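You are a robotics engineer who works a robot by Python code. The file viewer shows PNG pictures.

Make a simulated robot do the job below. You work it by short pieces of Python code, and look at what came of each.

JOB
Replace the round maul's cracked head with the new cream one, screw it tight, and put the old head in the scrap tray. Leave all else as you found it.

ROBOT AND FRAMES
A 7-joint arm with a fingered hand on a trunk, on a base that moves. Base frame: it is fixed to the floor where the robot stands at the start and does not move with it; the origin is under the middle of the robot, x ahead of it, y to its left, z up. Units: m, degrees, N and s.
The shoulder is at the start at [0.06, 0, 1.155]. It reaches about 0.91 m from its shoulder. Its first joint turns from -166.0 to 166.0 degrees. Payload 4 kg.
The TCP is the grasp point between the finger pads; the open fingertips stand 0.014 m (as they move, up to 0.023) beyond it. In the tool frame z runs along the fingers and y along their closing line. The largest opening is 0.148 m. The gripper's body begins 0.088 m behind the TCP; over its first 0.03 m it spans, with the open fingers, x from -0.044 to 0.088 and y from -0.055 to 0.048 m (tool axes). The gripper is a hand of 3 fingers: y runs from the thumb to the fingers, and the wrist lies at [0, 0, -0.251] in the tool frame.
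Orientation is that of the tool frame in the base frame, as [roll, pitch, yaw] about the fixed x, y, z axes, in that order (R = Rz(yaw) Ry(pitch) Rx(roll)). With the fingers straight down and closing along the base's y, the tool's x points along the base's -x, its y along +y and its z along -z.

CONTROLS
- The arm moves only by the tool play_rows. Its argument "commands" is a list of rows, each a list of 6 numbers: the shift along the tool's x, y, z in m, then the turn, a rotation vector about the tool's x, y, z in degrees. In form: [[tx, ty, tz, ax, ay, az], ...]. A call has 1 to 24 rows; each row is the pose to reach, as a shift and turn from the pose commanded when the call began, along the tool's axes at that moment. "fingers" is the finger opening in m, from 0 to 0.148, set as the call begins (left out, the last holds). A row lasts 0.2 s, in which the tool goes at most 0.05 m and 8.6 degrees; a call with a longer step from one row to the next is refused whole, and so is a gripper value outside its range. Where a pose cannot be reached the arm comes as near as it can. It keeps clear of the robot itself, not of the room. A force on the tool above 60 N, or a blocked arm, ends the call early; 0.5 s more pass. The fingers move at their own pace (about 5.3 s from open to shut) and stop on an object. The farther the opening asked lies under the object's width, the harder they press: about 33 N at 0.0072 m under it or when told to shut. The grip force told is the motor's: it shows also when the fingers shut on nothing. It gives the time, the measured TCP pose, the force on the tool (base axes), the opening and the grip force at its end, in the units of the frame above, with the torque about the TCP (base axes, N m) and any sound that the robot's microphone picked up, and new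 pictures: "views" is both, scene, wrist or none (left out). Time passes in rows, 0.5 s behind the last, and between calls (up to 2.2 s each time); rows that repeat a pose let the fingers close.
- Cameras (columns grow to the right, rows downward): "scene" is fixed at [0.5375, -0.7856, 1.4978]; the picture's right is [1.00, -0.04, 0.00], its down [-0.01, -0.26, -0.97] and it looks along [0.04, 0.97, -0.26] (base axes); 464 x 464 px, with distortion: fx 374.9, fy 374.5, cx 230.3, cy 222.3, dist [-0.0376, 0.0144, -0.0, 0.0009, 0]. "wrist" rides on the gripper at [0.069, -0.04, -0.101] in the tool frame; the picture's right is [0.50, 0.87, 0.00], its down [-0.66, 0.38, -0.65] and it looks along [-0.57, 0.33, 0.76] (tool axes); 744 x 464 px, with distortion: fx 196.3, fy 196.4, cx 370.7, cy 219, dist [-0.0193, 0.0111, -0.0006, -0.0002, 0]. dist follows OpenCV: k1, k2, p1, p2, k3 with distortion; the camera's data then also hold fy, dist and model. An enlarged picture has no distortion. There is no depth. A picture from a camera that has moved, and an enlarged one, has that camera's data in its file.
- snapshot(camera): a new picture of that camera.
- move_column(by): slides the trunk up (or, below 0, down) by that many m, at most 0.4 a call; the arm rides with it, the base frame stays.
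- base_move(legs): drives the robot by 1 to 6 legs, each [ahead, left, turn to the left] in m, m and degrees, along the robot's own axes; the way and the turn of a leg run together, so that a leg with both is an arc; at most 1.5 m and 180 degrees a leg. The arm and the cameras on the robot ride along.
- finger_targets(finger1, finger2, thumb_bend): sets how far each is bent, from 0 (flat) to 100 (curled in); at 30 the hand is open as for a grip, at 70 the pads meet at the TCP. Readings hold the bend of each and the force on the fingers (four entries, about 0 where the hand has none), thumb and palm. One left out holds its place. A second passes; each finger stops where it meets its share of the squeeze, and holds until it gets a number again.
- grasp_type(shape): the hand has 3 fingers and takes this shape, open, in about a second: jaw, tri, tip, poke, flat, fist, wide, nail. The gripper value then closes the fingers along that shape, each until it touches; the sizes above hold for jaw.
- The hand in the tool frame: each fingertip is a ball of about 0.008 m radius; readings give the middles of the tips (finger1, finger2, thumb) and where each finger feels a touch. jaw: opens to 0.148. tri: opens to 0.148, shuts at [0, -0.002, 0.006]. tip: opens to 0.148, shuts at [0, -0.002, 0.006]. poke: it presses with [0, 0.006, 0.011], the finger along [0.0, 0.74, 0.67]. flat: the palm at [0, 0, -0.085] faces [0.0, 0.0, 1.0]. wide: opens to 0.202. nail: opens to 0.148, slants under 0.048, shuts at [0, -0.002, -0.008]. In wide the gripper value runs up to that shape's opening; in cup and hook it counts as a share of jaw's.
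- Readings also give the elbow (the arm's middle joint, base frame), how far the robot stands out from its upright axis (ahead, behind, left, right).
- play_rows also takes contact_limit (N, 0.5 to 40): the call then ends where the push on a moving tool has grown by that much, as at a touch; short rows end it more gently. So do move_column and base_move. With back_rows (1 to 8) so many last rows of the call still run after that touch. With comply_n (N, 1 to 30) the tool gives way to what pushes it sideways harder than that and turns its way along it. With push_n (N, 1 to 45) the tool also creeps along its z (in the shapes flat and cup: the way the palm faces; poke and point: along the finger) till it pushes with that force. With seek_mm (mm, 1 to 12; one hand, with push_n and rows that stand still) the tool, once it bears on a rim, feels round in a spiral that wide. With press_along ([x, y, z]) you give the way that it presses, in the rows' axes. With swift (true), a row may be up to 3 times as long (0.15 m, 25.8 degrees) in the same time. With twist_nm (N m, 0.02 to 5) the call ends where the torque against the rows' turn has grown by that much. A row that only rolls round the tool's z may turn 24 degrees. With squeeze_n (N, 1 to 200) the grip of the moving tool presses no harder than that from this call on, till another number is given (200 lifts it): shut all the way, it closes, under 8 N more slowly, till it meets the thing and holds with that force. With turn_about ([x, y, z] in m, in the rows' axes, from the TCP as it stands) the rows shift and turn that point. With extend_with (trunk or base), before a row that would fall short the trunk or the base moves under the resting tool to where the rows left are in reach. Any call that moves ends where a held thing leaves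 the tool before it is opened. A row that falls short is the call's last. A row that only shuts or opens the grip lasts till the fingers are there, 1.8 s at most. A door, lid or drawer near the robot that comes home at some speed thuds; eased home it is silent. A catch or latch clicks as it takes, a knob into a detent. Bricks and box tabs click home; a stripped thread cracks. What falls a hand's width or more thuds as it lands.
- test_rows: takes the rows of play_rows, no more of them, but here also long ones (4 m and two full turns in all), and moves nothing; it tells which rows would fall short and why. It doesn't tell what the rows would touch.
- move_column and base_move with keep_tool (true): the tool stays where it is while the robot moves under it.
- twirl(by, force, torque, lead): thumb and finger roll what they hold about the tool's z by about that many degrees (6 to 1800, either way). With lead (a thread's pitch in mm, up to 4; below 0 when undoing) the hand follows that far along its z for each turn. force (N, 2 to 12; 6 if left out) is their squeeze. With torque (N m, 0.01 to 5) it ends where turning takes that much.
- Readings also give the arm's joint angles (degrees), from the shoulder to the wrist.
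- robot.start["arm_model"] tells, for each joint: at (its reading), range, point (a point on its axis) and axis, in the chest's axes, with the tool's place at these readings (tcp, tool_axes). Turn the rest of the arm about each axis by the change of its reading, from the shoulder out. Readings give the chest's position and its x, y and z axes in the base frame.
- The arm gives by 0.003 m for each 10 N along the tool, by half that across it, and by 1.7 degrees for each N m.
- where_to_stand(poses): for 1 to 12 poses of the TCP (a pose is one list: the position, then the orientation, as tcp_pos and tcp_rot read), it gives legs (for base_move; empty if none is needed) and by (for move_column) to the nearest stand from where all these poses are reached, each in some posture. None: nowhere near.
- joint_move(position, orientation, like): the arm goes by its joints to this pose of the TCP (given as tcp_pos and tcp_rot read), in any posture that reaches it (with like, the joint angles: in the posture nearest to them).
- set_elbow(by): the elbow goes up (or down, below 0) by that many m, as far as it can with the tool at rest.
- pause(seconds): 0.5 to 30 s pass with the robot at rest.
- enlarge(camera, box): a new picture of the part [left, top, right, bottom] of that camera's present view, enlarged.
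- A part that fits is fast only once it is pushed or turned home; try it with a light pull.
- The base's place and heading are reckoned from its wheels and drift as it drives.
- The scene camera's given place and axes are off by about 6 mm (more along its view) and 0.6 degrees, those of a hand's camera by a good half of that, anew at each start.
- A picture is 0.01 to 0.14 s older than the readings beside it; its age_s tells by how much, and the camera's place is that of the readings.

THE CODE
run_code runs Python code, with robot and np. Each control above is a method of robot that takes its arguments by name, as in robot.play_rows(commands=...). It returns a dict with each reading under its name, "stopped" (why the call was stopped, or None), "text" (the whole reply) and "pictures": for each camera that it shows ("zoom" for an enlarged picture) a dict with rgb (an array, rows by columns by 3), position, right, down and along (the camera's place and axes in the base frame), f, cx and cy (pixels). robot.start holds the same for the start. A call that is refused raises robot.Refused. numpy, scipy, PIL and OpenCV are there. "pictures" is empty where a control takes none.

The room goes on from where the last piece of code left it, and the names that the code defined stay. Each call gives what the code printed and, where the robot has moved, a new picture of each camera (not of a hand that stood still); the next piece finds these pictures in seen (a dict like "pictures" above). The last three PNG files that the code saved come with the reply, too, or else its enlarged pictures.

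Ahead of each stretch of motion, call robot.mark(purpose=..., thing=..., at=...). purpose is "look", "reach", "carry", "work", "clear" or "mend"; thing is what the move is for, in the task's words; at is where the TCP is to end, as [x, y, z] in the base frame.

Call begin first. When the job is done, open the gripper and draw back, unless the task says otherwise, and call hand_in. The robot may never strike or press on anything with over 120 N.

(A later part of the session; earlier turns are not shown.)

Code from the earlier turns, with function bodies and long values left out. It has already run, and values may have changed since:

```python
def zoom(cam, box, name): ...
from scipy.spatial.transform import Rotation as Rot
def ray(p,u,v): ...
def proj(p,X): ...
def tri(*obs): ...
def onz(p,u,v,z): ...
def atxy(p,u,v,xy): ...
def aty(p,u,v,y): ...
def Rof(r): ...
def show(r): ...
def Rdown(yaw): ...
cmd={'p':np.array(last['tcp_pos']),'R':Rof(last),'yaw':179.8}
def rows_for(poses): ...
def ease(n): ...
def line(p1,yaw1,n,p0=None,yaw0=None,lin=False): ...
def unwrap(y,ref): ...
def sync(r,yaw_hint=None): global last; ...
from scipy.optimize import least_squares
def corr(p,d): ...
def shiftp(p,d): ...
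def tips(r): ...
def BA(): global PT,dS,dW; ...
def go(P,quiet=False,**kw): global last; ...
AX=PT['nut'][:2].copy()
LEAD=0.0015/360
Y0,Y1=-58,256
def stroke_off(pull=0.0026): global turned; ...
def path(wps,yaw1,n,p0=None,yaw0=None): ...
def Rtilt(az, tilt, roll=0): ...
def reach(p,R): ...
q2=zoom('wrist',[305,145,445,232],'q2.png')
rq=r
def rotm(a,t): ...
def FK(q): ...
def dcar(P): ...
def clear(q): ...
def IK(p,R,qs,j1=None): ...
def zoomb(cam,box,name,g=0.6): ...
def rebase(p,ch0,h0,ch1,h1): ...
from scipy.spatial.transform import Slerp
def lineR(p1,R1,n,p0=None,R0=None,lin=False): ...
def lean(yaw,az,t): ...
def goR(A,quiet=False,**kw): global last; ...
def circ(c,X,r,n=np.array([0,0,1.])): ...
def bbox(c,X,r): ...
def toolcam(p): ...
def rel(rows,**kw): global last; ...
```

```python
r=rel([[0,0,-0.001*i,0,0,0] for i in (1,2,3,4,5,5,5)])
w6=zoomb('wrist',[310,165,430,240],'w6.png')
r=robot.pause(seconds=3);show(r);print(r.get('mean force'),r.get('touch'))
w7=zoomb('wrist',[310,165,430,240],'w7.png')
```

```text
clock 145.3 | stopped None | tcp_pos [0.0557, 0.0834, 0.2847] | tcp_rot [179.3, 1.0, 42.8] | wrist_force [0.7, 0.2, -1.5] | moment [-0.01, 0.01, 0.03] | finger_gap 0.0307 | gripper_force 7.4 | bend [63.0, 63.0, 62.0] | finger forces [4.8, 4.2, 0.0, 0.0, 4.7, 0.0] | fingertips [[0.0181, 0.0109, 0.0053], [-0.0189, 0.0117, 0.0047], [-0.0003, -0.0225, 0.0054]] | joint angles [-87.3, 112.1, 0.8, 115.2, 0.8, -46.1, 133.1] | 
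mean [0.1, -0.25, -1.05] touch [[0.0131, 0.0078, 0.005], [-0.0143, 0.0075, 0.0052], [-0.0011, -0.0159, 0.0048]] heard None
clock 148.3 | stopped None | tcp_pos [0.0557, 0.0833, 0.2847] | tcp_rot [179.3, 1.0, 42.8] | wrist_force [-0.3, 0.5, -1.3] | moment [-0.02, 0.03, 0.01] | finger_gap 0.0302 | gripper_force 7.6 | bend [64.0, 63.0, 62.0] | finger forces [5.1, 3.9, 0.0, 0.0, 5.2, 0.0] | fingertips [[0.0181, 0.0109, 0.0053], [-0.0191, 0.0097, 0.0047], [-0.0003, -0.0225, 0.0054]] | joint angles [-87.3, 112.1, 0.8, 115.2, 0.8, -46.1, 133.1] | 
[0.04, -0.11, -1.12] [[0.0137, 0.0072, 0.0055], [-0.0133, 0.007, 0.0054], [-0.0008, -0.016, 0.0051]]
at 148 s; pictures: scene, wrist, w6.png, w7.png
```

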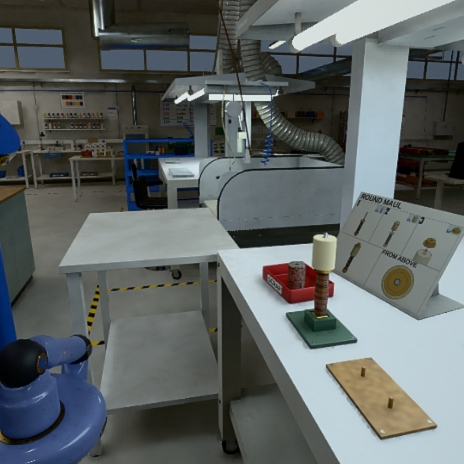

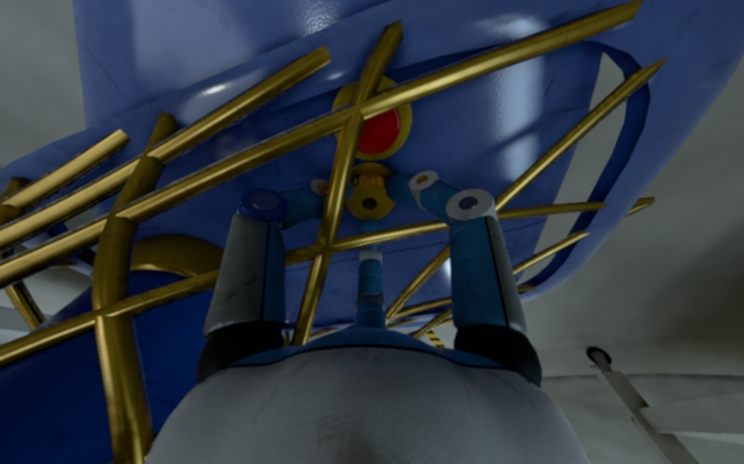

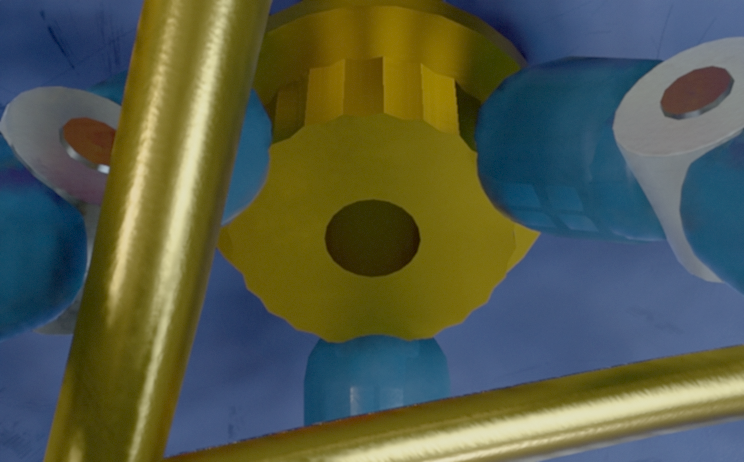

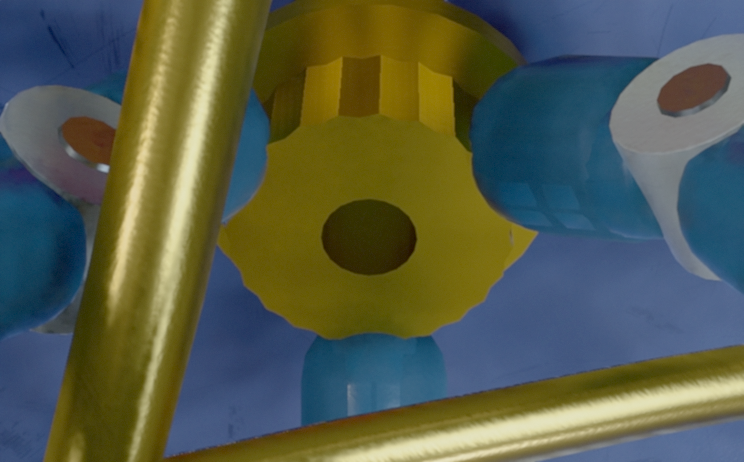

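```python
r=robot.pause(seconds=4);print(r['finger_gap'],r['finger forces'],r['fingertips'],r.get('touch'))
w8=zoomb('wrist',[310,165,430,240],'w8.png')
r=robot.pause(seconds=4);print(r['finger_gap'],r['finger forces'],r['fingertips'],r.get('touch'))
w9=zoomb('wrist',[310,165,430,240],'w9.png')
```

```text
0.0312 [4.9, 4.2, 0.0, 0.1, 5.2, 0.0] [[0.0181, 0.0109, 0.0053], [-0.0191, 0.0097, 0.0047], [-0.0003, -0.0225, 0.0054]] [[0.0135, 0.0071, 0.0044], [-0.0147, 0.007, 0.0053], [-0.001, -0.0168, 0.0055]]
0.0308 [4.1, 4.3, 0.1, 0.0, 5.3, 0.1] [[0.0183, 0.0102, 0.005], [-0.0176, 0.0109, 0.0056], [-0.0003, -0.0225, 0.0054]] [[0.0123, 0.0078, 0.0042], [-0.0147, 0.0072, 0.0044], [-0.001, -0.0161, 0.0054]]
at 156 s; pictures: scene, wrist, w8.png, w9.png
```

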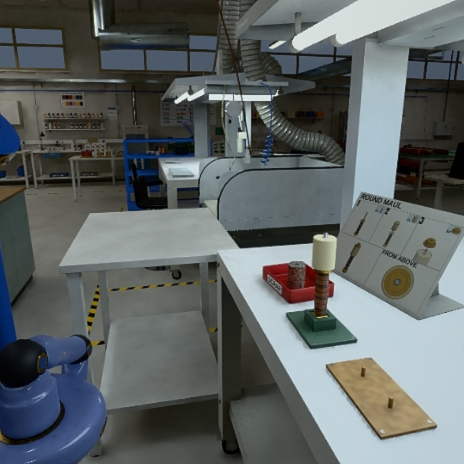

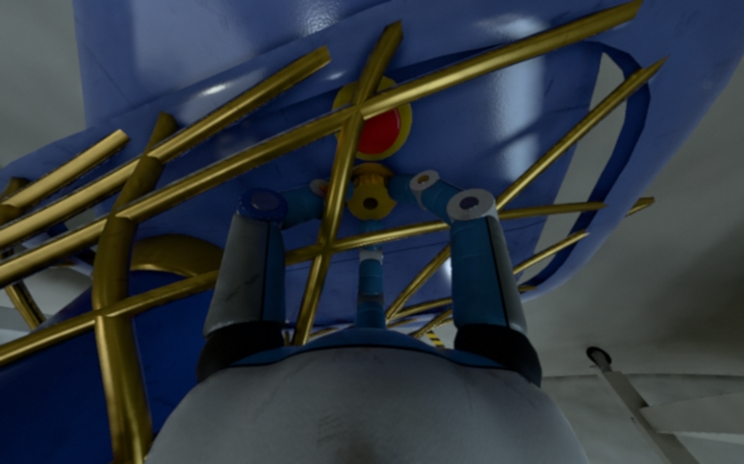

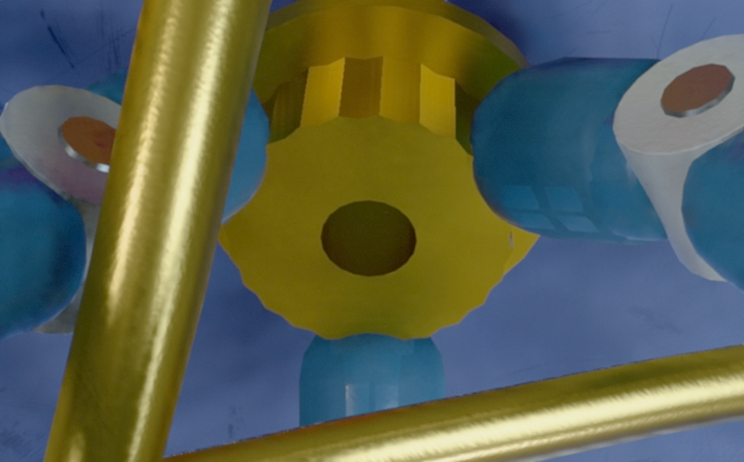

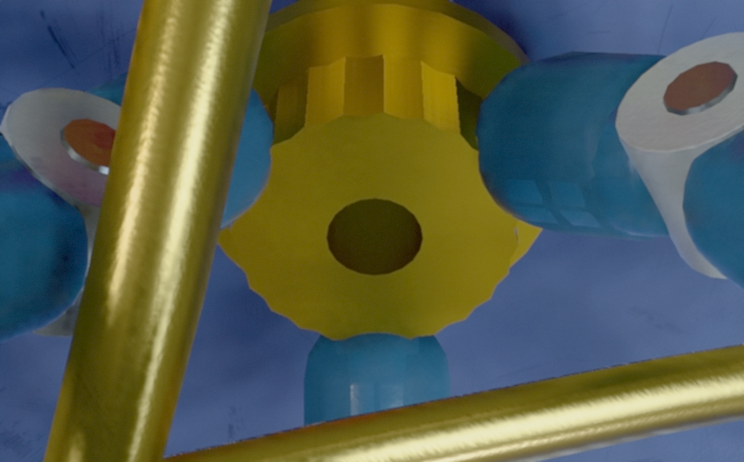

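```python
sync(r);cmd['j7']=r['joint angles'][6]
robot.mark(purpose='mend',thing="brass nut (carry it back up to the maul)",at=[0.446,0.028,1.31])
def pathR(wps,R1,n):
    P=path(wps,cmd['yaw']+1,n);sl=Slerp([0,1],Rot.concatenate([cmd['R'],R1]))
    return [(p,sl(float(np.clip(y-cmd['yaw'],0,1)))) for p,y in P]
A=pathR([[0.062,0.087,0.308],[0.11,0.115,0.322],[0.20,0.17,0.34],[0.30,0.22,0.39]],Rdown(43),24)
t=robot.test_rows(commands=rows_for(A))['text'];print(t)
if t.startswith('every'): r=goR(A)
x1=zoomb('wrist',[310,165,430,240],'x1.png')
```

```text
would fall short: row 4, 5, 6, 7, 8, 9, 10, 11, 12, 13, 14, 15, 16, 17, 18, 19, 20, 21, 22, 23, 24 (row 4: the arm would meet the robot's body; short by 0.005 m and 0.0 degrees; another posture of the arm reaches the last pose; with extend_with the robot looks for a place from which the rows are in reach)
fingertips at the last pose, as now bent (base frame): [[0.32, 0.227, 0.385], [0.294, 0.201, 0.385], [0.285, 0.238, 0.385]]
at 156 s; pictures: scene, wrist, x1.png
```

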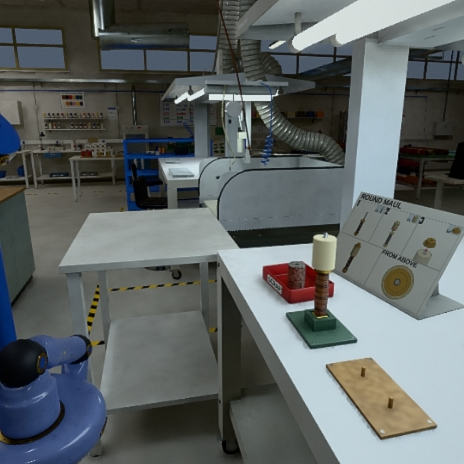

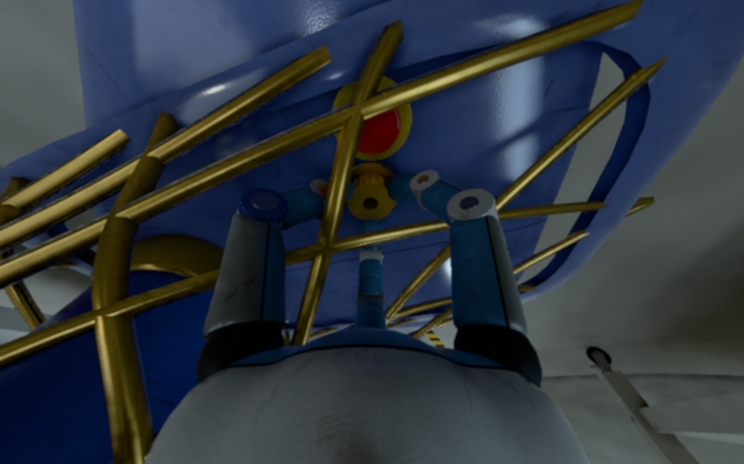

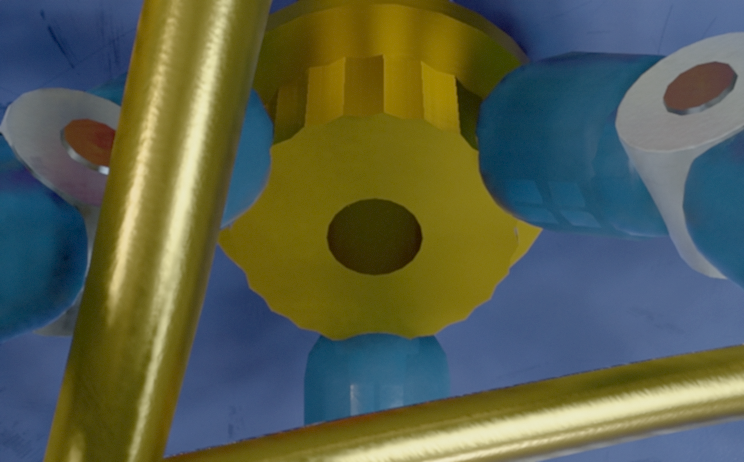

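```python
for wps in ([[0.058,0.092,0.302],[0.08,0.14,0.315],[0.18,0.21,0.335],[0.30,0.24,0.39]],[[0.057,0.087,0.30],[0.065,0.12,0.31],[0.12,0.20,0.32],[0.30,0.24,0.39]]):
    A=pathR(wps,Rdown(43),24)
    print(robot.test_rows(commands=rows_for(A))['text'][:260])
```

```text
every row is in reach
fingertips at the last pose, as now bent (base frame): [[0.32, 0.247, 0.385], [0.294, 0.221, 0.385], [0.285, 0.258, 0.385]]
every row is in reach
fingertips at the last pose, as now bent (base frame): [[0.32, 0.247, 0.385], [0.294, 0.221, 0.385], [0.285, 0.258, 0.385]]
at 156 s; pictures: scene, wrist
```

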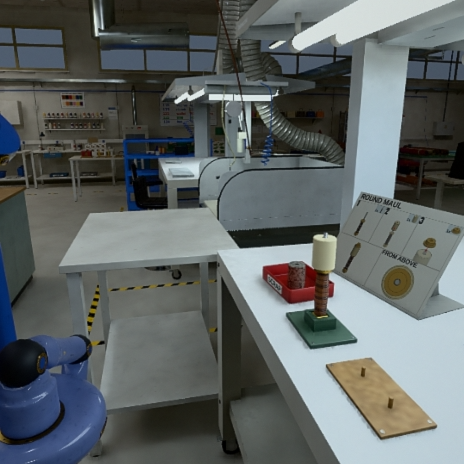

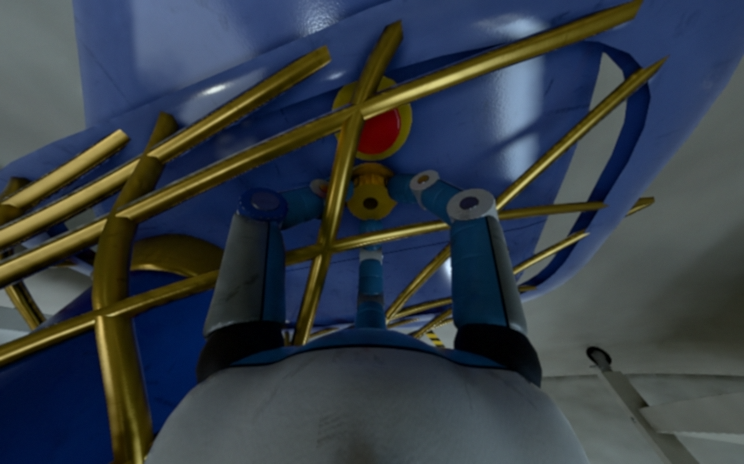

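```python
A=pathR([[0.058,0.092,0.302],[0.08,0.14,0.315],[0.18,0.21,0.335],[0.30,0.24,0.39]],Rdown(43),24)
r=goR(A)
x1=zoomb('wrist',[310,165,430,240],'x1.png')
```

```text
clock 161.5 | stopped None | tcp_pos [0.3005, 0.2418, 0.3901] | tcp_rot [-179.7, 0.1, 43.4] | wrist_force [-0.5, 0.0, -1.6] | moment [0.02, 0.01, 0.0] | finger_gap 0.0315 | gripper_force 9.8 | bend [64.0, 64.0, 61.0] | finger forces [7.5, 7.2, 0.0, 0.0, 8.0, 0.1] | fingertips [[0.0176, 0.0107, 0.0049], [-0.0182, 0.0098, 0.0055], [-0.0003, -0.0225, 0.0054]] | joint angles [-49.1, 79.0, -4.2, 107.2, -35.9, -7.5, 130.0] | 
mean None touch [[0.0128, 0.0074, 0.0046], [-0.0135, 0.0072, 0.004], [-0.001, -0.0162, 0.0052]] chest [-0.0026, 0.006, 0.937] heard None
joints allow a turn about the tool's z of [200.0, -310.0]
at 162 s; pictures: scene, wrist, x1.png
```

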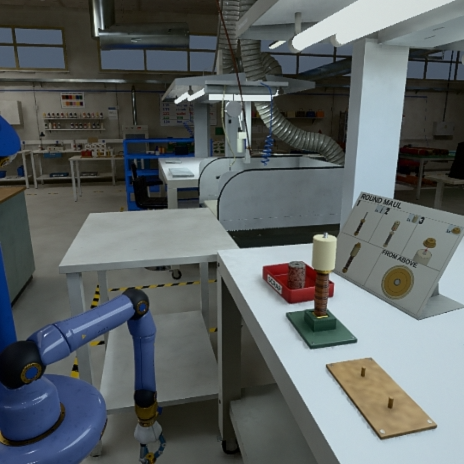

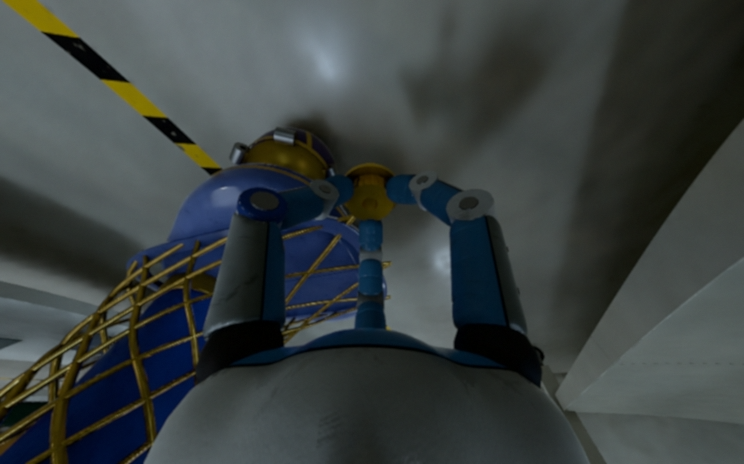

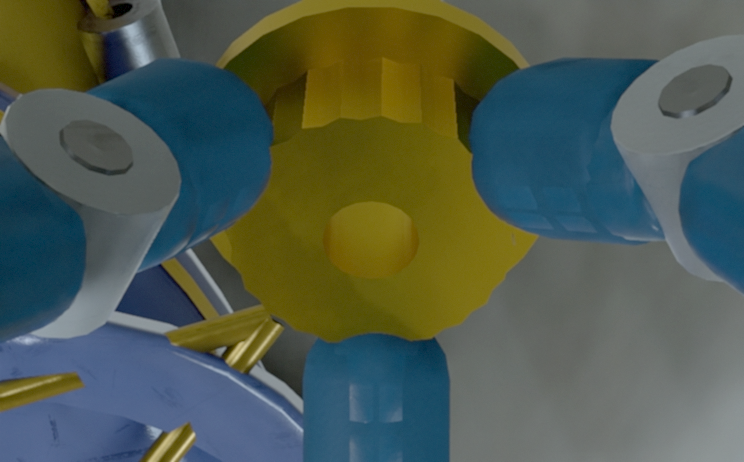

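```python
P=path([[0.33,0.25,0.45],[0.37,0.22,0.62]],80,12)
P2=path([[0.42,0.13,0.85],[0.446,0.028,1.09]],160,20,p0=P[-1][0],yaw0=80)
t=robot.test_rows(commands=rows_for([(p,Rdown(y)) for p,y in P+P2[1::2]]))['text'];print(t)
if t.startswith('every'):
    r=go(P)
    if not r['stopped'] and abs(r['joint angles'][4])<70 and r['joint angles'][5]>0:
        r=go(P2)
print(r['chest position'],r['trunk travel left (down, up)'])
x2=zoomb('wrist',[310,165,430,240],'x2.png')
```

```text
every row is in reach
fingertips at the last pose, as now bent (base frame): [[0.433, 0.043, 1.084], [0.467, 0.031, 1.084], [0.439, 0.007, 1.084]]
clock 164.3 | stopped None | tcp_pos [0.3683, 0.2222, 0.6197] | tcp_rot [180.0, -0.3, 80.1] | wrist_force [-0.1, -1.4, -2.7] | moment [0.02, 0.0, 0.01] | finger_gap 0.0315 | gripper_force 10.2 | bend [64.0, 64.0, 61.0] | finger forces [7.5, 7.2, 0.0, 0.0, 7.8, 0.0] | fingertips [[0.0176, 0.0107, 0.0049], [-0.0182, 0.0098, 0.0055], [-0.0003, -0.0225, 0.0054]] | joint angles [-12.0, 44.8, 27.0, 121.8, -49.7, 24.6, 88.2] | 
clock 168.7 | stopped None | tcp_pos [0.4461, 0.0273, 1.0874] | tcp_rot [179.9, -0.4, 160.1] | wrist_force [-0.8, 0.1, -1.7] | moment [-0.01, 0.01, -0.01] | finger_gap 0.0315 | gripper_force 10.2 | bend [64.0, 64.0, 61.0] | finger forces [7.2, 7.2, 0.0, 0.1, 8.3, 0.0] | fingertips [[0.0176, 0.0107, 0.0049], [-0.0182, 0.0098, 0.0055], [-0.0003, -0.0225, 0.0054]] | joint angles [58.1, 25.4, 90.7, 77.9, -25.6, 101.4, -43.3] | 
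[-0.0024, 0.0047, 0.9391] [-0.374, 0.216]
at 169 s; pictures: scene, wrist, x2.png
```

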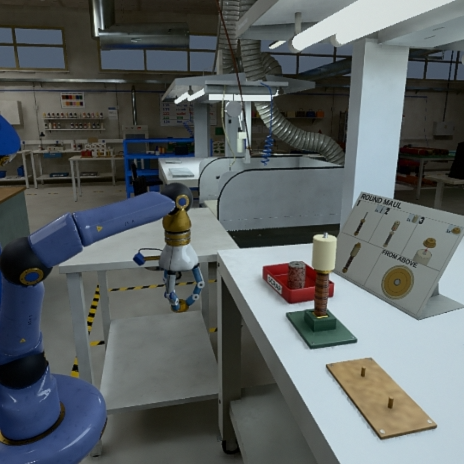

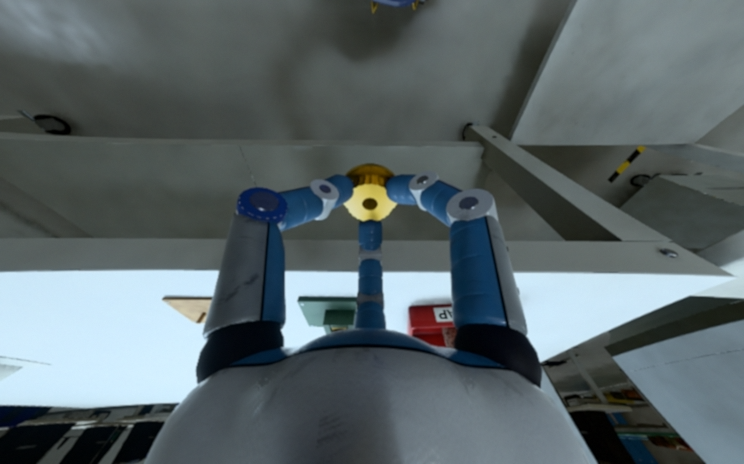

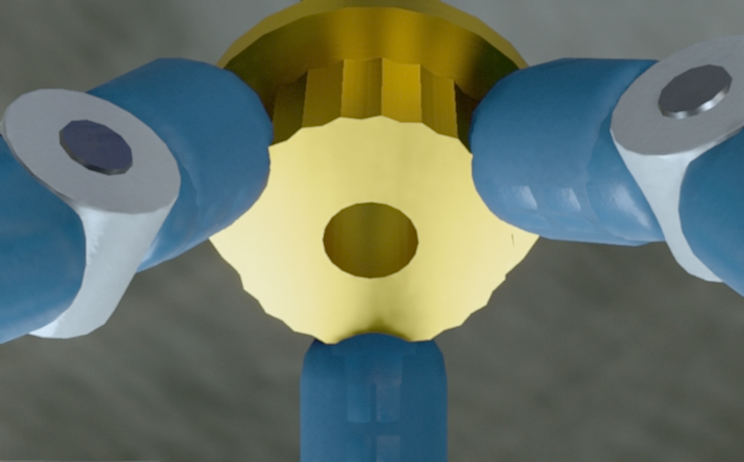

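```python
r=robot.move_column(by=0.215);sync(r);show(r)
if not r['stopped'] and r['tcp_pos'][2]>1.295:
    robot.mark(purpose='carry',thing="brass nut onto the maul's rod",at=[*AX,1.267])
    r=robot.base_move(legs=[[0.34,0.0,0]]);sync(r);show(r);print(r['robot x, y, heading'],r['chest position'],r.get('heard'))
cmd['j7']=r['joint angles'][6];ry=r
y1=zoom('wrist',[310,165,430,240],'y1.png')
y2=zoom('wrist',[290,90,450,190],'y2.png')
y3=zoom('scene',[295,200,355,260],'y3.png')
```

```text
clock 171.7 | stopped None | tcp_pos [0.4465, 0.026, 1.3024] | tcp_rot [179.9, -0.4, 160.1] | wrist_force [-0.2, 1.7, -0.7] | moment [0.03, -0.02, 0.01] | finger_gap 0.0315 | gripper_force 10.1 | bend [64.0, 64.0, 61.0] | finger forces [7.2, 7.1, 0.0, 0.0, 8.3, 0.1] | fingertips [[0.0176, 0.0107, 0.0049], [-0.0182, 0.0098, 0.0055], [-0.0003, -0.0225, 0.0054]] | joint angles [58.1, 25.8, 91.1, 78.1, -26.0, 101.4, -43.0] | 
clock 174.9 | stopped None | tcp_pos [0.7795, 0.0224, 1.3027] | tcp_rot [179.8, 0.0, 159.8] | wrist_force [0.4, 0.2, -0.9] | moment [0.01, 0.0, -0.01] | finger_gap 0.0315 | gripper_force 10.3 | bend [64.0, 64.0, 61.0] | finger forces [7.2, 7.2, 0.0, 0.1, 8.2, 0.0] | fingertips [[0.0176, 0.0107, 0.0049], [-0.0182, 0.0098, 0.0055], [-0.0003, -0.0225, 0.0054]] | joint angles [58.7, 25.6, 91.6, 78.3, -25.9, 101.0, -43.0] | 
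[0.3283, 0.0051, -1.0] [0.3297, 0.0038, 1.1545] None
at 175 s; pictures: scene, wrist, y1.png, y2.png, y3.png
```

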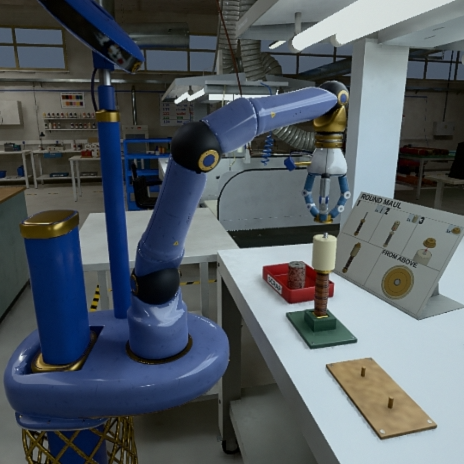

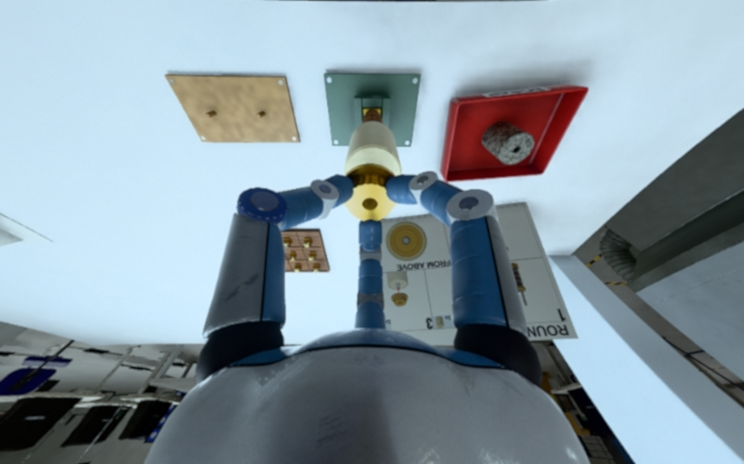

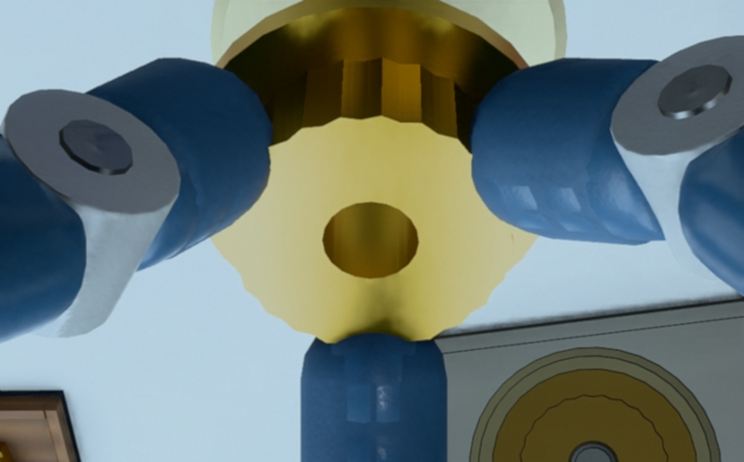

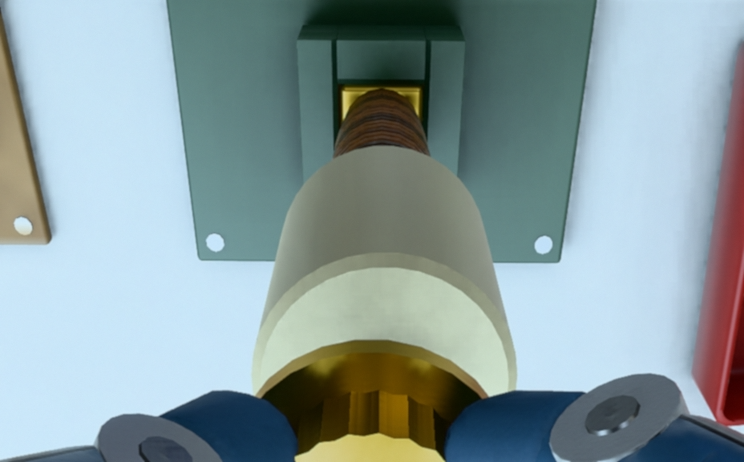

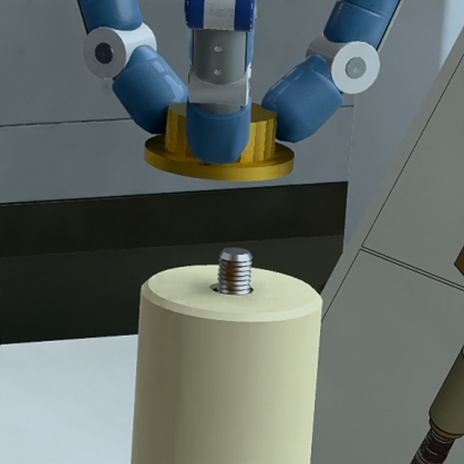

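```python
ty=toolcam(y2);tq=toolcam(q2)
# reference: head seen without the nut
nq=Rof(rq).inv().apply([0,0,1.]);Xq=onz(tq,350,109,1.3008-1.241)
def bb(c,X,r,n):
    q=circ(c,X,r,n);return np.r_[q.min(0),q.max(0)].round(1)
print('ref',Xq,bb(tq,Xq-0.002*nq,0.02675,nq),bb(tq,Xq,0.02475,nq),'rod',onz(tq,351,150,1.3008-1.2525))
n=Rof(ry).inv().apply([0,0,1.])
def f(x): 
    X=np.r_[x,1.3027-1.241];q=circ(ty,X-0.002*n,0.02675,n);q2_=circ(ty,X,0.02475,n)
    return [q[:,0].min()-252,q[:,0].max()-517,q[:,1].min()-253,q2_[:,1].min()-266]
s=least_squares(f,[0,0],x_scale=1e-3,diff_step=None);print(s.x,s.fun)
Hb=Rof(ry).apply(np.r_[s.x,0.0617]);NUT_T=onz(toolcam(y1),370.5,240,0.004);Nb=Rof(ry).apply(NUT_T+[0,0,0.016])
print('nut in tool',NUT_T,'offset base',Hb-Nb,'along scene right',(Hb-Nb)[:2]@[0.955,-0.295])
print('axis',np.array(ry['tcp_pos'])+Hb)
```

```text
ref [ 0.002  -0.0019  0.0598] [192.1 -59.9 508.1 237.7] [202.7 -42.  497.4 234.4] rod [ 0.0008 -0.0009  0.0483]
[-0.0053  0.0043] [ 1.2258 -1.2196 -1.0286  0.8242]
nut in tool [ 0.0007 -0.0015  0.004 ] offset base [ 0.0076  0.0035 -0.0417] along scene right 0.00625939931994257
axis [0.786  0.0248 1.241 ]
at 175 s; pictures: none, as the robot has not moved
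```

```python
AX2=np.array([0.786,0.0248])
p=np.r_[AX2-[0.0009,-0.0006],1.2765]
P=line(p,256,15)
r=go(P+[P[-1]]*2);rz=r
y4=zoom('wrist',[300,120,440,207],'y4.png')
y5=zoom('wrist',[310,165,430,240],'y5.png')
y6=zoom('scene',[303,208,347,252],'y6.png')
```

```text
clock 178.3 | stopped None | tcp_pos [0.7842, 0.0254, 1.2764] | tcp_rot [-179.9, 0.0, -104.2] | wrist_force [0.0, 0.0, -1.8] | moment [-0.01, 0.0, 0.01] | finger_gap 0.0326 | gripper_force 9.9 | bend [64.0, 64.0, 61.0] | finger forces [6.8, 7.4, 0.0, 0.0, 8.0, 0.1] | fingertips [[0.0176, 0.0107, 0.0049], [-0.0177, 0.0101, 0.0046], [-0.0003, -0.0225, 0.0054]] | joint angles [56.1, 38.7, 103.1, 82.8, -38.8, 103.7, -127.0] |
at 178 s; pictures: scene, wrist, y4.png, y5.png, y6.png
```

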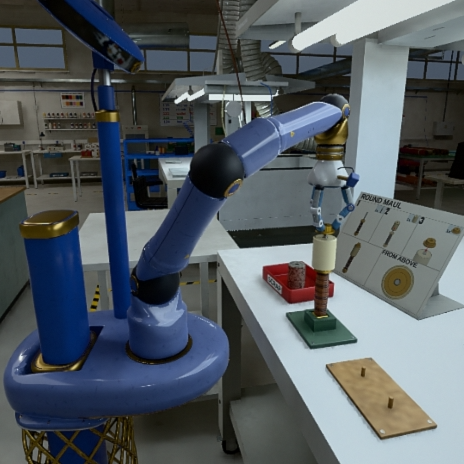

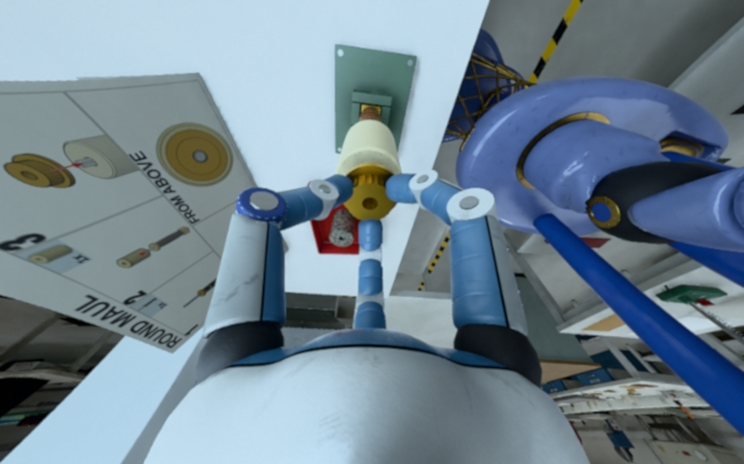

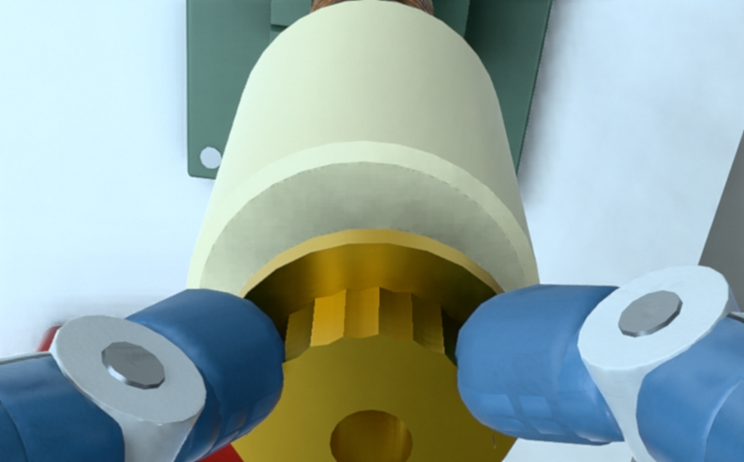

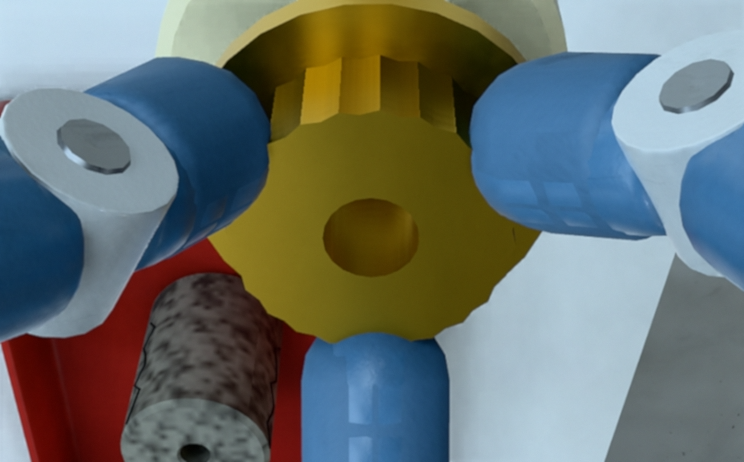

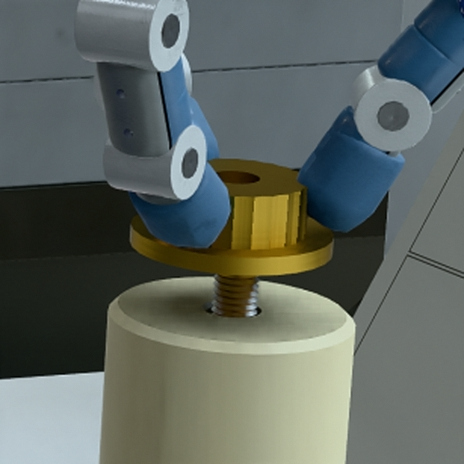

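```python
ty=toolcam(y4);n=Rof(rz).inv().apply([0,0,1.])
cs=corr(y6,dS)
nt=atxy(cs,237,177,[0.787,0.0287]);ht=atxy(cs,234,311,[0.7885,0.0287]);print(nt,ht)
for dz in (0.0344,0.0354,0.0364):
    def f(x): 
        X=np.r_[x,dz];q=circ(ty,X-0.002*n,0.02675,n);q2_=circ(ty,X,0.02475,n)
        return [(q[:,0].min()+q[:,0].max())/2-363.5,q[:,1].min()-141,q2_[:,1].min()-161]
    s=least_squares(f,[0,0],x_scale=1e-3)
    NUT_T=onz(toolcam(y5),370.5,237,0.004)
    print(dz,s.x,s.fun,NUT_T,Rof(rz).apply(np.r_[s.x-NUT_T[:2],0]))
```

```text
[0.7876 0.0285 1.272 ] [0.7889 0.0286 1.2407]
0.0344 [ 0.0003 -0.0031] [-0.     -0.1397  0.1413] [ 0.001  -0.0017  0.004 ] [0.0015 0.0003 0.    ]
0.0354 [-0.     -0.0029] [-0.     -0.0679  0.0686] [ 0.001  -0.0017  0.004 ] [0.0014 0.0007 0.    ]
0.0364 [-0.0004 -0.0027] [ 0.     0.003 -0.003] [ 0.001  -0.0017  0.004 ] [0.0013 0.0011 0.    ]
at 178 s; pictures: none, as the robot has not moved
```

```python
p=cmd['p']+[0.0016,0.0006,-0.001]
P=[(p,256)]*2+line(p-[0,0,0.0105],256,15,p0=p,lin=True)
r=go(P+[P[-1]]*2,contact_limit=2.5);print(r.get('mean force'))
y5=zoom('wrist',[310,165,430,240],'y5.png')
y6=zoom('scene',[303,208,347,252],'y6.png')
```

```text
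TEXT: clock: 182.2
tcp_pos: [0.7847, 0.0261, 1.2671]
tcp_rot: [-179.9, 0.0, -104.3]
wrist_force: [-0.3, -0.3, 0.0]
moment: [0.02, 0.0, -0.02]
finger_gap: 0.0321
gripper_force: 9.7
shape: tri
bend: [64.0, 63.0, 61.0]
finger forces: [6.7, 7.1, 0.0, 0.0, 7.8, 0.0]
fingertips: [[0.0176, 0.0107, 0.0049], [-0.0188, 0.0093, 0.005], [-0.0003, -0.0225, 0.0054]]
touch: [[0.0129, 0.0075, 0.0051], [-0.0144, 0.0077,
clock 182.2 | stopped stopped in row 17: the force on the tool changed by as much as was asked; the commanded pose now lies on the row's line, as far along as the tool got | tcp_pos [0.7847, 0.0261, 1.2671] | tcp_rot [-179.9, 0.0, -104.3] | wrist_force [-0.3, -0.3, 0.0] | moment [0.02, 0.0, -0.02] | finger_gap 0.0321 | gripper_force 9.7 | bend [64.0, 63.0, 61.0] | finger forces [6.7, 7.1, 0.0, 0.0, 7.8, 0.0] | fingertips [[0.0176, 0.0107, 0.0049], [-0.0188, 0.0093, 0.005], [-0.0003, -0.0225, 0.0054]] | joint angles [56.2, 39.2, 102.7, 84.1, -39.1, 102.5, -126.6] | 
None
at 182 s; pictures: scene, wrist, y5.png, y6.png
```

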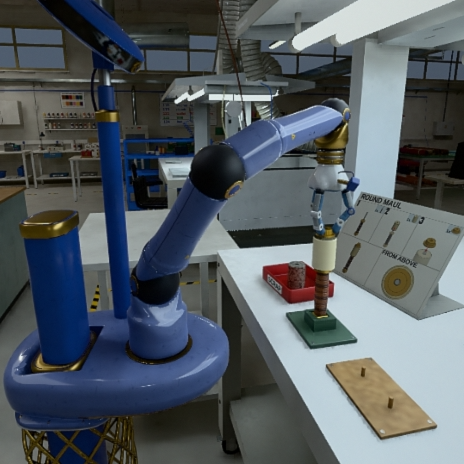

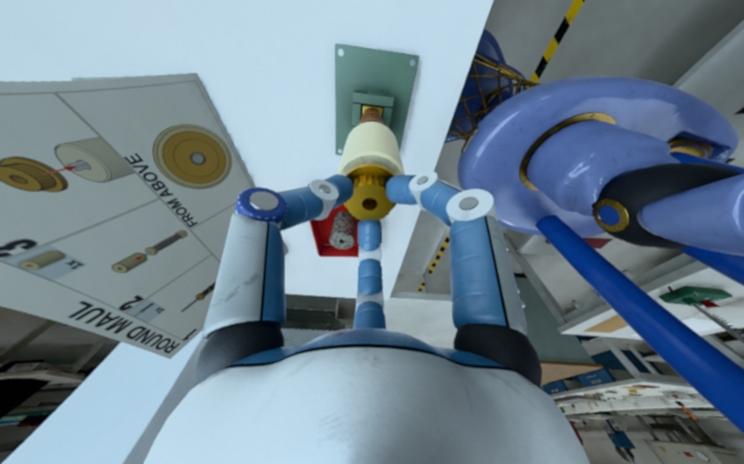

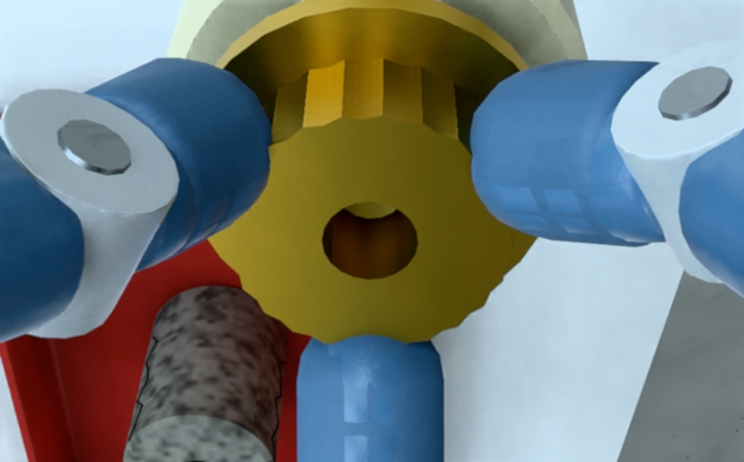

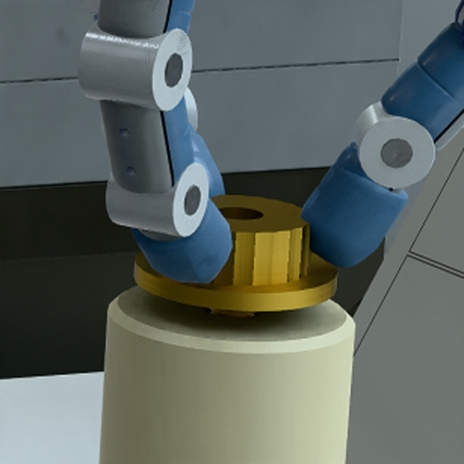

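```python
robot.mark(purpose='work',thing="brass nut (screw it tight)",at=[*AX2,1.261])
off=np.array([0.0002,-0.0009,0]);C=cmd['p']+cmd['R'].apply(off);y0=cmd['yaw'];print(C,y0)
P=[]
for i in range(1,17):
    a=i/16;y=y0+(-30-y0)*a
    P.append((C-Rdown(y).apply(off)-[0,0,0.0008*min(1,i/2)+(y0-y)*LEAD],y))
print(robot.test_rows(commands=rows_for([(p,Rdown(y)) for p,y in P]))['text'])
r=go(P+[P[-1]]*2,twist_nm=0.25);print(r.get('mean force'),r.get('touch'))
y5=zoom('wrist',[310,165,430,240],'y5.png')
y6=zoom('scene',[303,208,347,252],'y6.png')
```

```text
[0.7855 0.0257 1.2671] 255.70000000000002
would fall short: row 11, 12, 13, 14, 15, 16 (row 11: joint 6, 7 at its end (1 is at the shoulder); short by 0.002 m and 105.0 degrees; another posture of the arm reaches the last pose; with extend_with the robot looks for a place from which the rows are in reach)
fingertips at the last pose, as now bent (base frame): [[0.797, 0.007, 1.26], [0.765, 0.026, 1.26], [0.798, 0.044, 1.26]]
clock 185.8 | stopped None | tcp_pos [0.7859, 0.0246, 1.266] | tcp_rot [-180.0, 0.4, -30.0] | wrist_force [-0.3, -0.4, 4.2] | moment [0.01, 0.01, 0.06] | finger_gap 0.0315 | gripper_force 10.1 | bend [64.0, 64.0, 61.0] | finger forces [8.3, 8.2, 0.0, 0.1, 7.7, 0.0] | fingertips [[0.0176, 0.0107, 0.0049], [-0.0176, 0.0102, 0.0036], [-0.0003, -0.0225, 0.0054]] | joint angles [32.7, 8.6, 42.3, 84.1, -5.6, 89.7, 128.6] | 
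[-0.57, -0.54, 3.39] [[0.0132, 0.0083, 0.0046], [-0.0137, 0.0073, 0.0037], [-0.001, -0.0157, 0.0045]]
at 186 s; pictures: scene, wrist, y5.png, y6.png
```

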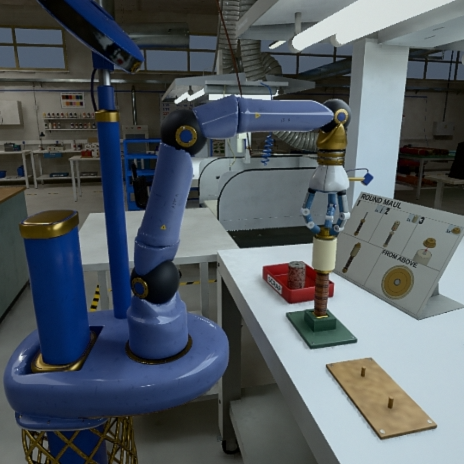

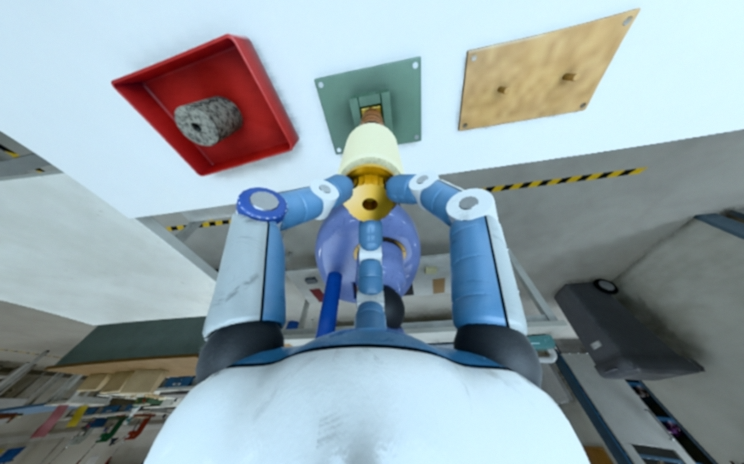

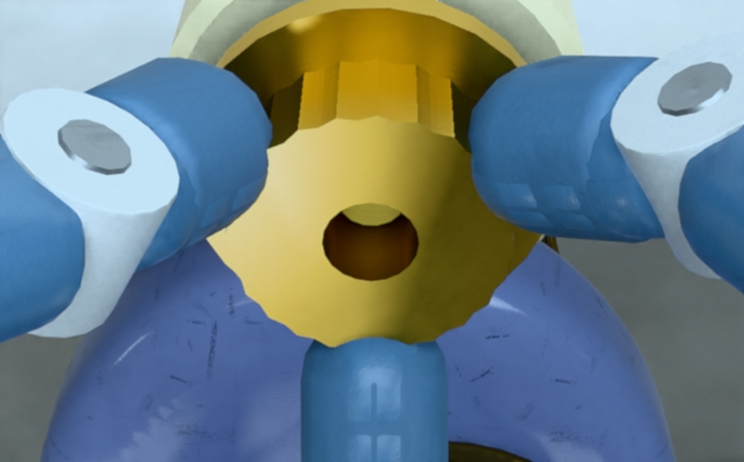

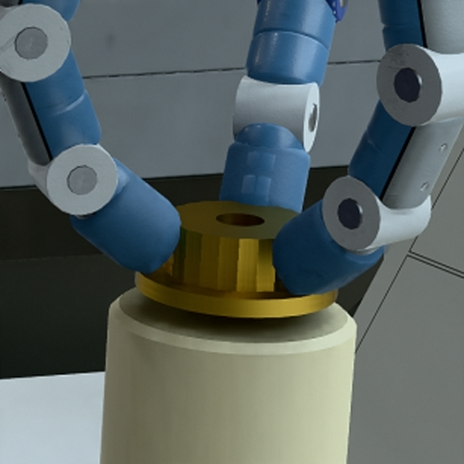

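```python
on=y0+30
CX=C[:2].copy()
def stroke_on(sq=12,tw=0.3,gap=0.027,yend=Y0,n=15):
    global on
    z=C[2]-on*LEAD
    p=np.r_[CX,z]
    r=go([(np.r_[cmd['p'][:2],z],cmd['yaw'])]+line(p,Y1,14,p0=np.r_[cmd['p'][:2],z],lin=True),fingers=0.042,quiet=True)
    if r['stopped']: return r
    r=go([(p,Y1)]*2,fingers=gap,squeeze_n=sq,quiet=True)
    print('grip',r['finger_gap'],r['gripper_force'],r.get('mean force'),r['tcp_pos'],r.get('touch'))
    if r['stopped']: return r
    p1=np.r_[CX,z-(Y1-yend)*LEAD]
    r=go(line(p1,yend,n,lin=True),twist_nm=tw,quiet=True)
    on+=Y1-cmd['yaw']
    print('on',on,r['clock'],r['stopped'],r['wrist_force'],r['moment'],r['tcp_pos'],r['finger_gap'],r['gripper_force'],r['joint angles'])
    return r
for k in range(3):
    r=stroke_on()
    if r['stopped'] or r['finger_gap']<0.026: break
y5=zoom('wrist',[310,165,430,240],'y5.png')
y6=zoom('scene',[303,208,347,252],'y6.png')
```

```text
grip 0.031 8.3 [-0.22, -0.19, 0.18] [0.7874, 0.0257, 1.2655] [[0.0131, 0.0081, 0.0053], [-0.0132, 0.0083, 0.0045], [0.0002, -0.0153, 0.0049]]
on 599.7 195.4 None [-1.2, -0.1, 0.4] [-0.1, 0.04, 0.04] [0.7867, 0.0258, 1.2638] 0.0302 8.4 [29.1, 8.1, 38.2, 84.5, -4.9, 89.3, 156.0]
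grip 0.0298 10.9 [-0.12, 0.18, 0.1] [0.7873, 0.0251, 1.2639] [[0.0156, 0.008, 0.0046], [-0.0131, 0.0072, 0.005], [0.0006, -0.0147, 0.0056]]
on 913.7 204.2 None [-0.3, -0.5, 0.2] [0.02, -0.01, 0.04] [0.7877, 0.025, 1.2629] 0.0288 8.6 [28.0, 8.2, 37.0, 84.5, -4.9, 89.2, 155.6]
grip 0.0319 8.3 [0.45, -0.07, 0.1] [0.7862, 0.026, 1.2624] [[0.0144, 0.0076, 0.0047], [-0.0131, 0.0062, 0.0046], [0.0012, -0.0171, 0.0045]]
on 1227.7 213.1 None [-0.7, 0.2, -0.6] [0.02, -0.01, 0.05] [0.7875, 0.0264, 1.2629] 0.0307 8.4 [25.6, 7.7, 34.0, 85.0, -4.1, 88.5, 155.3]
at 213 s; pictures: scene, wrist, y5.png, y6.png
```

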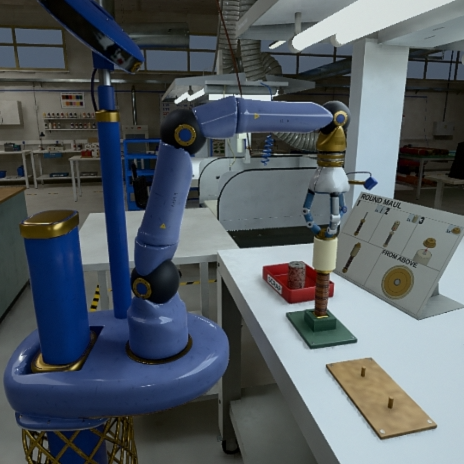

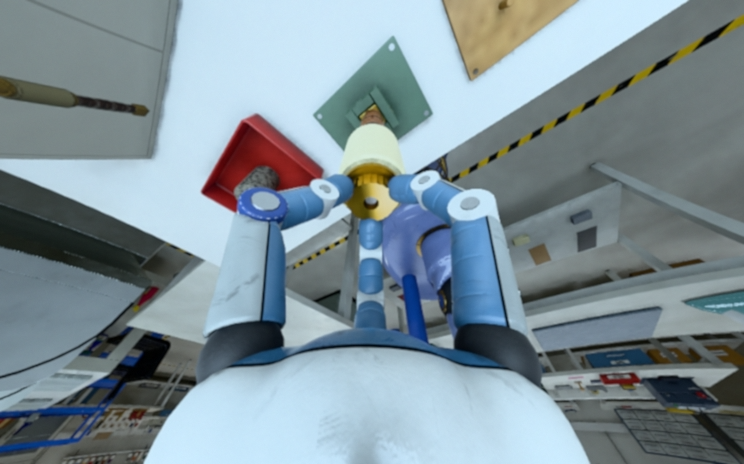

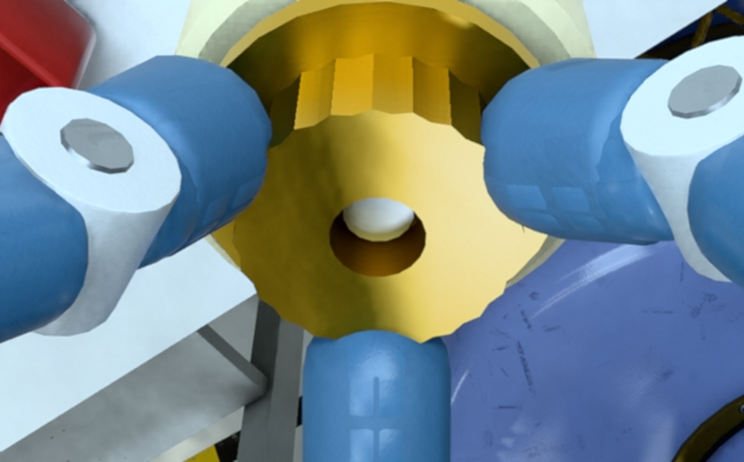

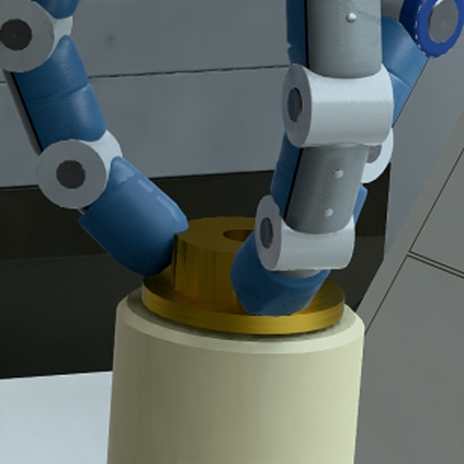

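```python
CX=CX+[-0.0012,0];C[2]-=0.0005
r=stroke_on(sq=25,tw=0.3,gap=0.022,yend=Y1-140,n=7)
if not r['stopped']:
    ya=cmd['yaw'];p1=cmd['p']-[0,0,144*LEAD]
    r=go(line(p1,ya-144,24,lin=True),twist_nm=0.3)
    on+=ya-cmd['yaw'];print(on,cmd['yaw'])
y5=zoom('wrist',[310,165,430,240],'y5.png')
y6=zoom('scene',[303,208,347,252],'y6.png')
y7=zoom('wrist',[320,70,420,132],'y7.png')
```

```text
grip 0.0287 24.8 [0.08, -0.41, 0.19] [0.7861, 0.0265, 1.2621] [[0.0177, 0.0138, 0.0148], [-0.0179, 0.0101, 0.0142], [-0.001, -0.0162, 0.0057]]
on 1367.7 221.2 None [2.5, -0.4, 1.3] [0.0, -0.33, 0.02] [0.7862, 0.0251, 1.2616] 0.0292 25.0 [43.1, 9.5, 54.8, 85.8, -7.8, 88.3, -15.6]
clock 226.8 | stopped None | tcp_pos [0.7866, 0.0249, 1.2613] | tcp_rot [179.9, -0.8, -27.4] | wrist_force [0.2, -0.4, 0.4] | moment [-0.27, -0.31, 0.23] | finger_gap 0.0277 | gripper_force 25.4 | bend [61.0, 65.0, 62.0] | finger forces [25.3, 18.0, 0.0, 0.1, 24.0, 0.1] | fingertips [[0.0245, 0.0048, 0.0072], [-0.0123, 0.0151, 0.0041], [0.0002, -0.0191, 0.0051]] | joint angles [29.0, 7.4, 37.8, 85.8, -5.0, 87.8, 125.2] | 
1511.7 -28.0
at 227 s; pictures: scene, wrist, y5.png, y6.png, y7.png
```

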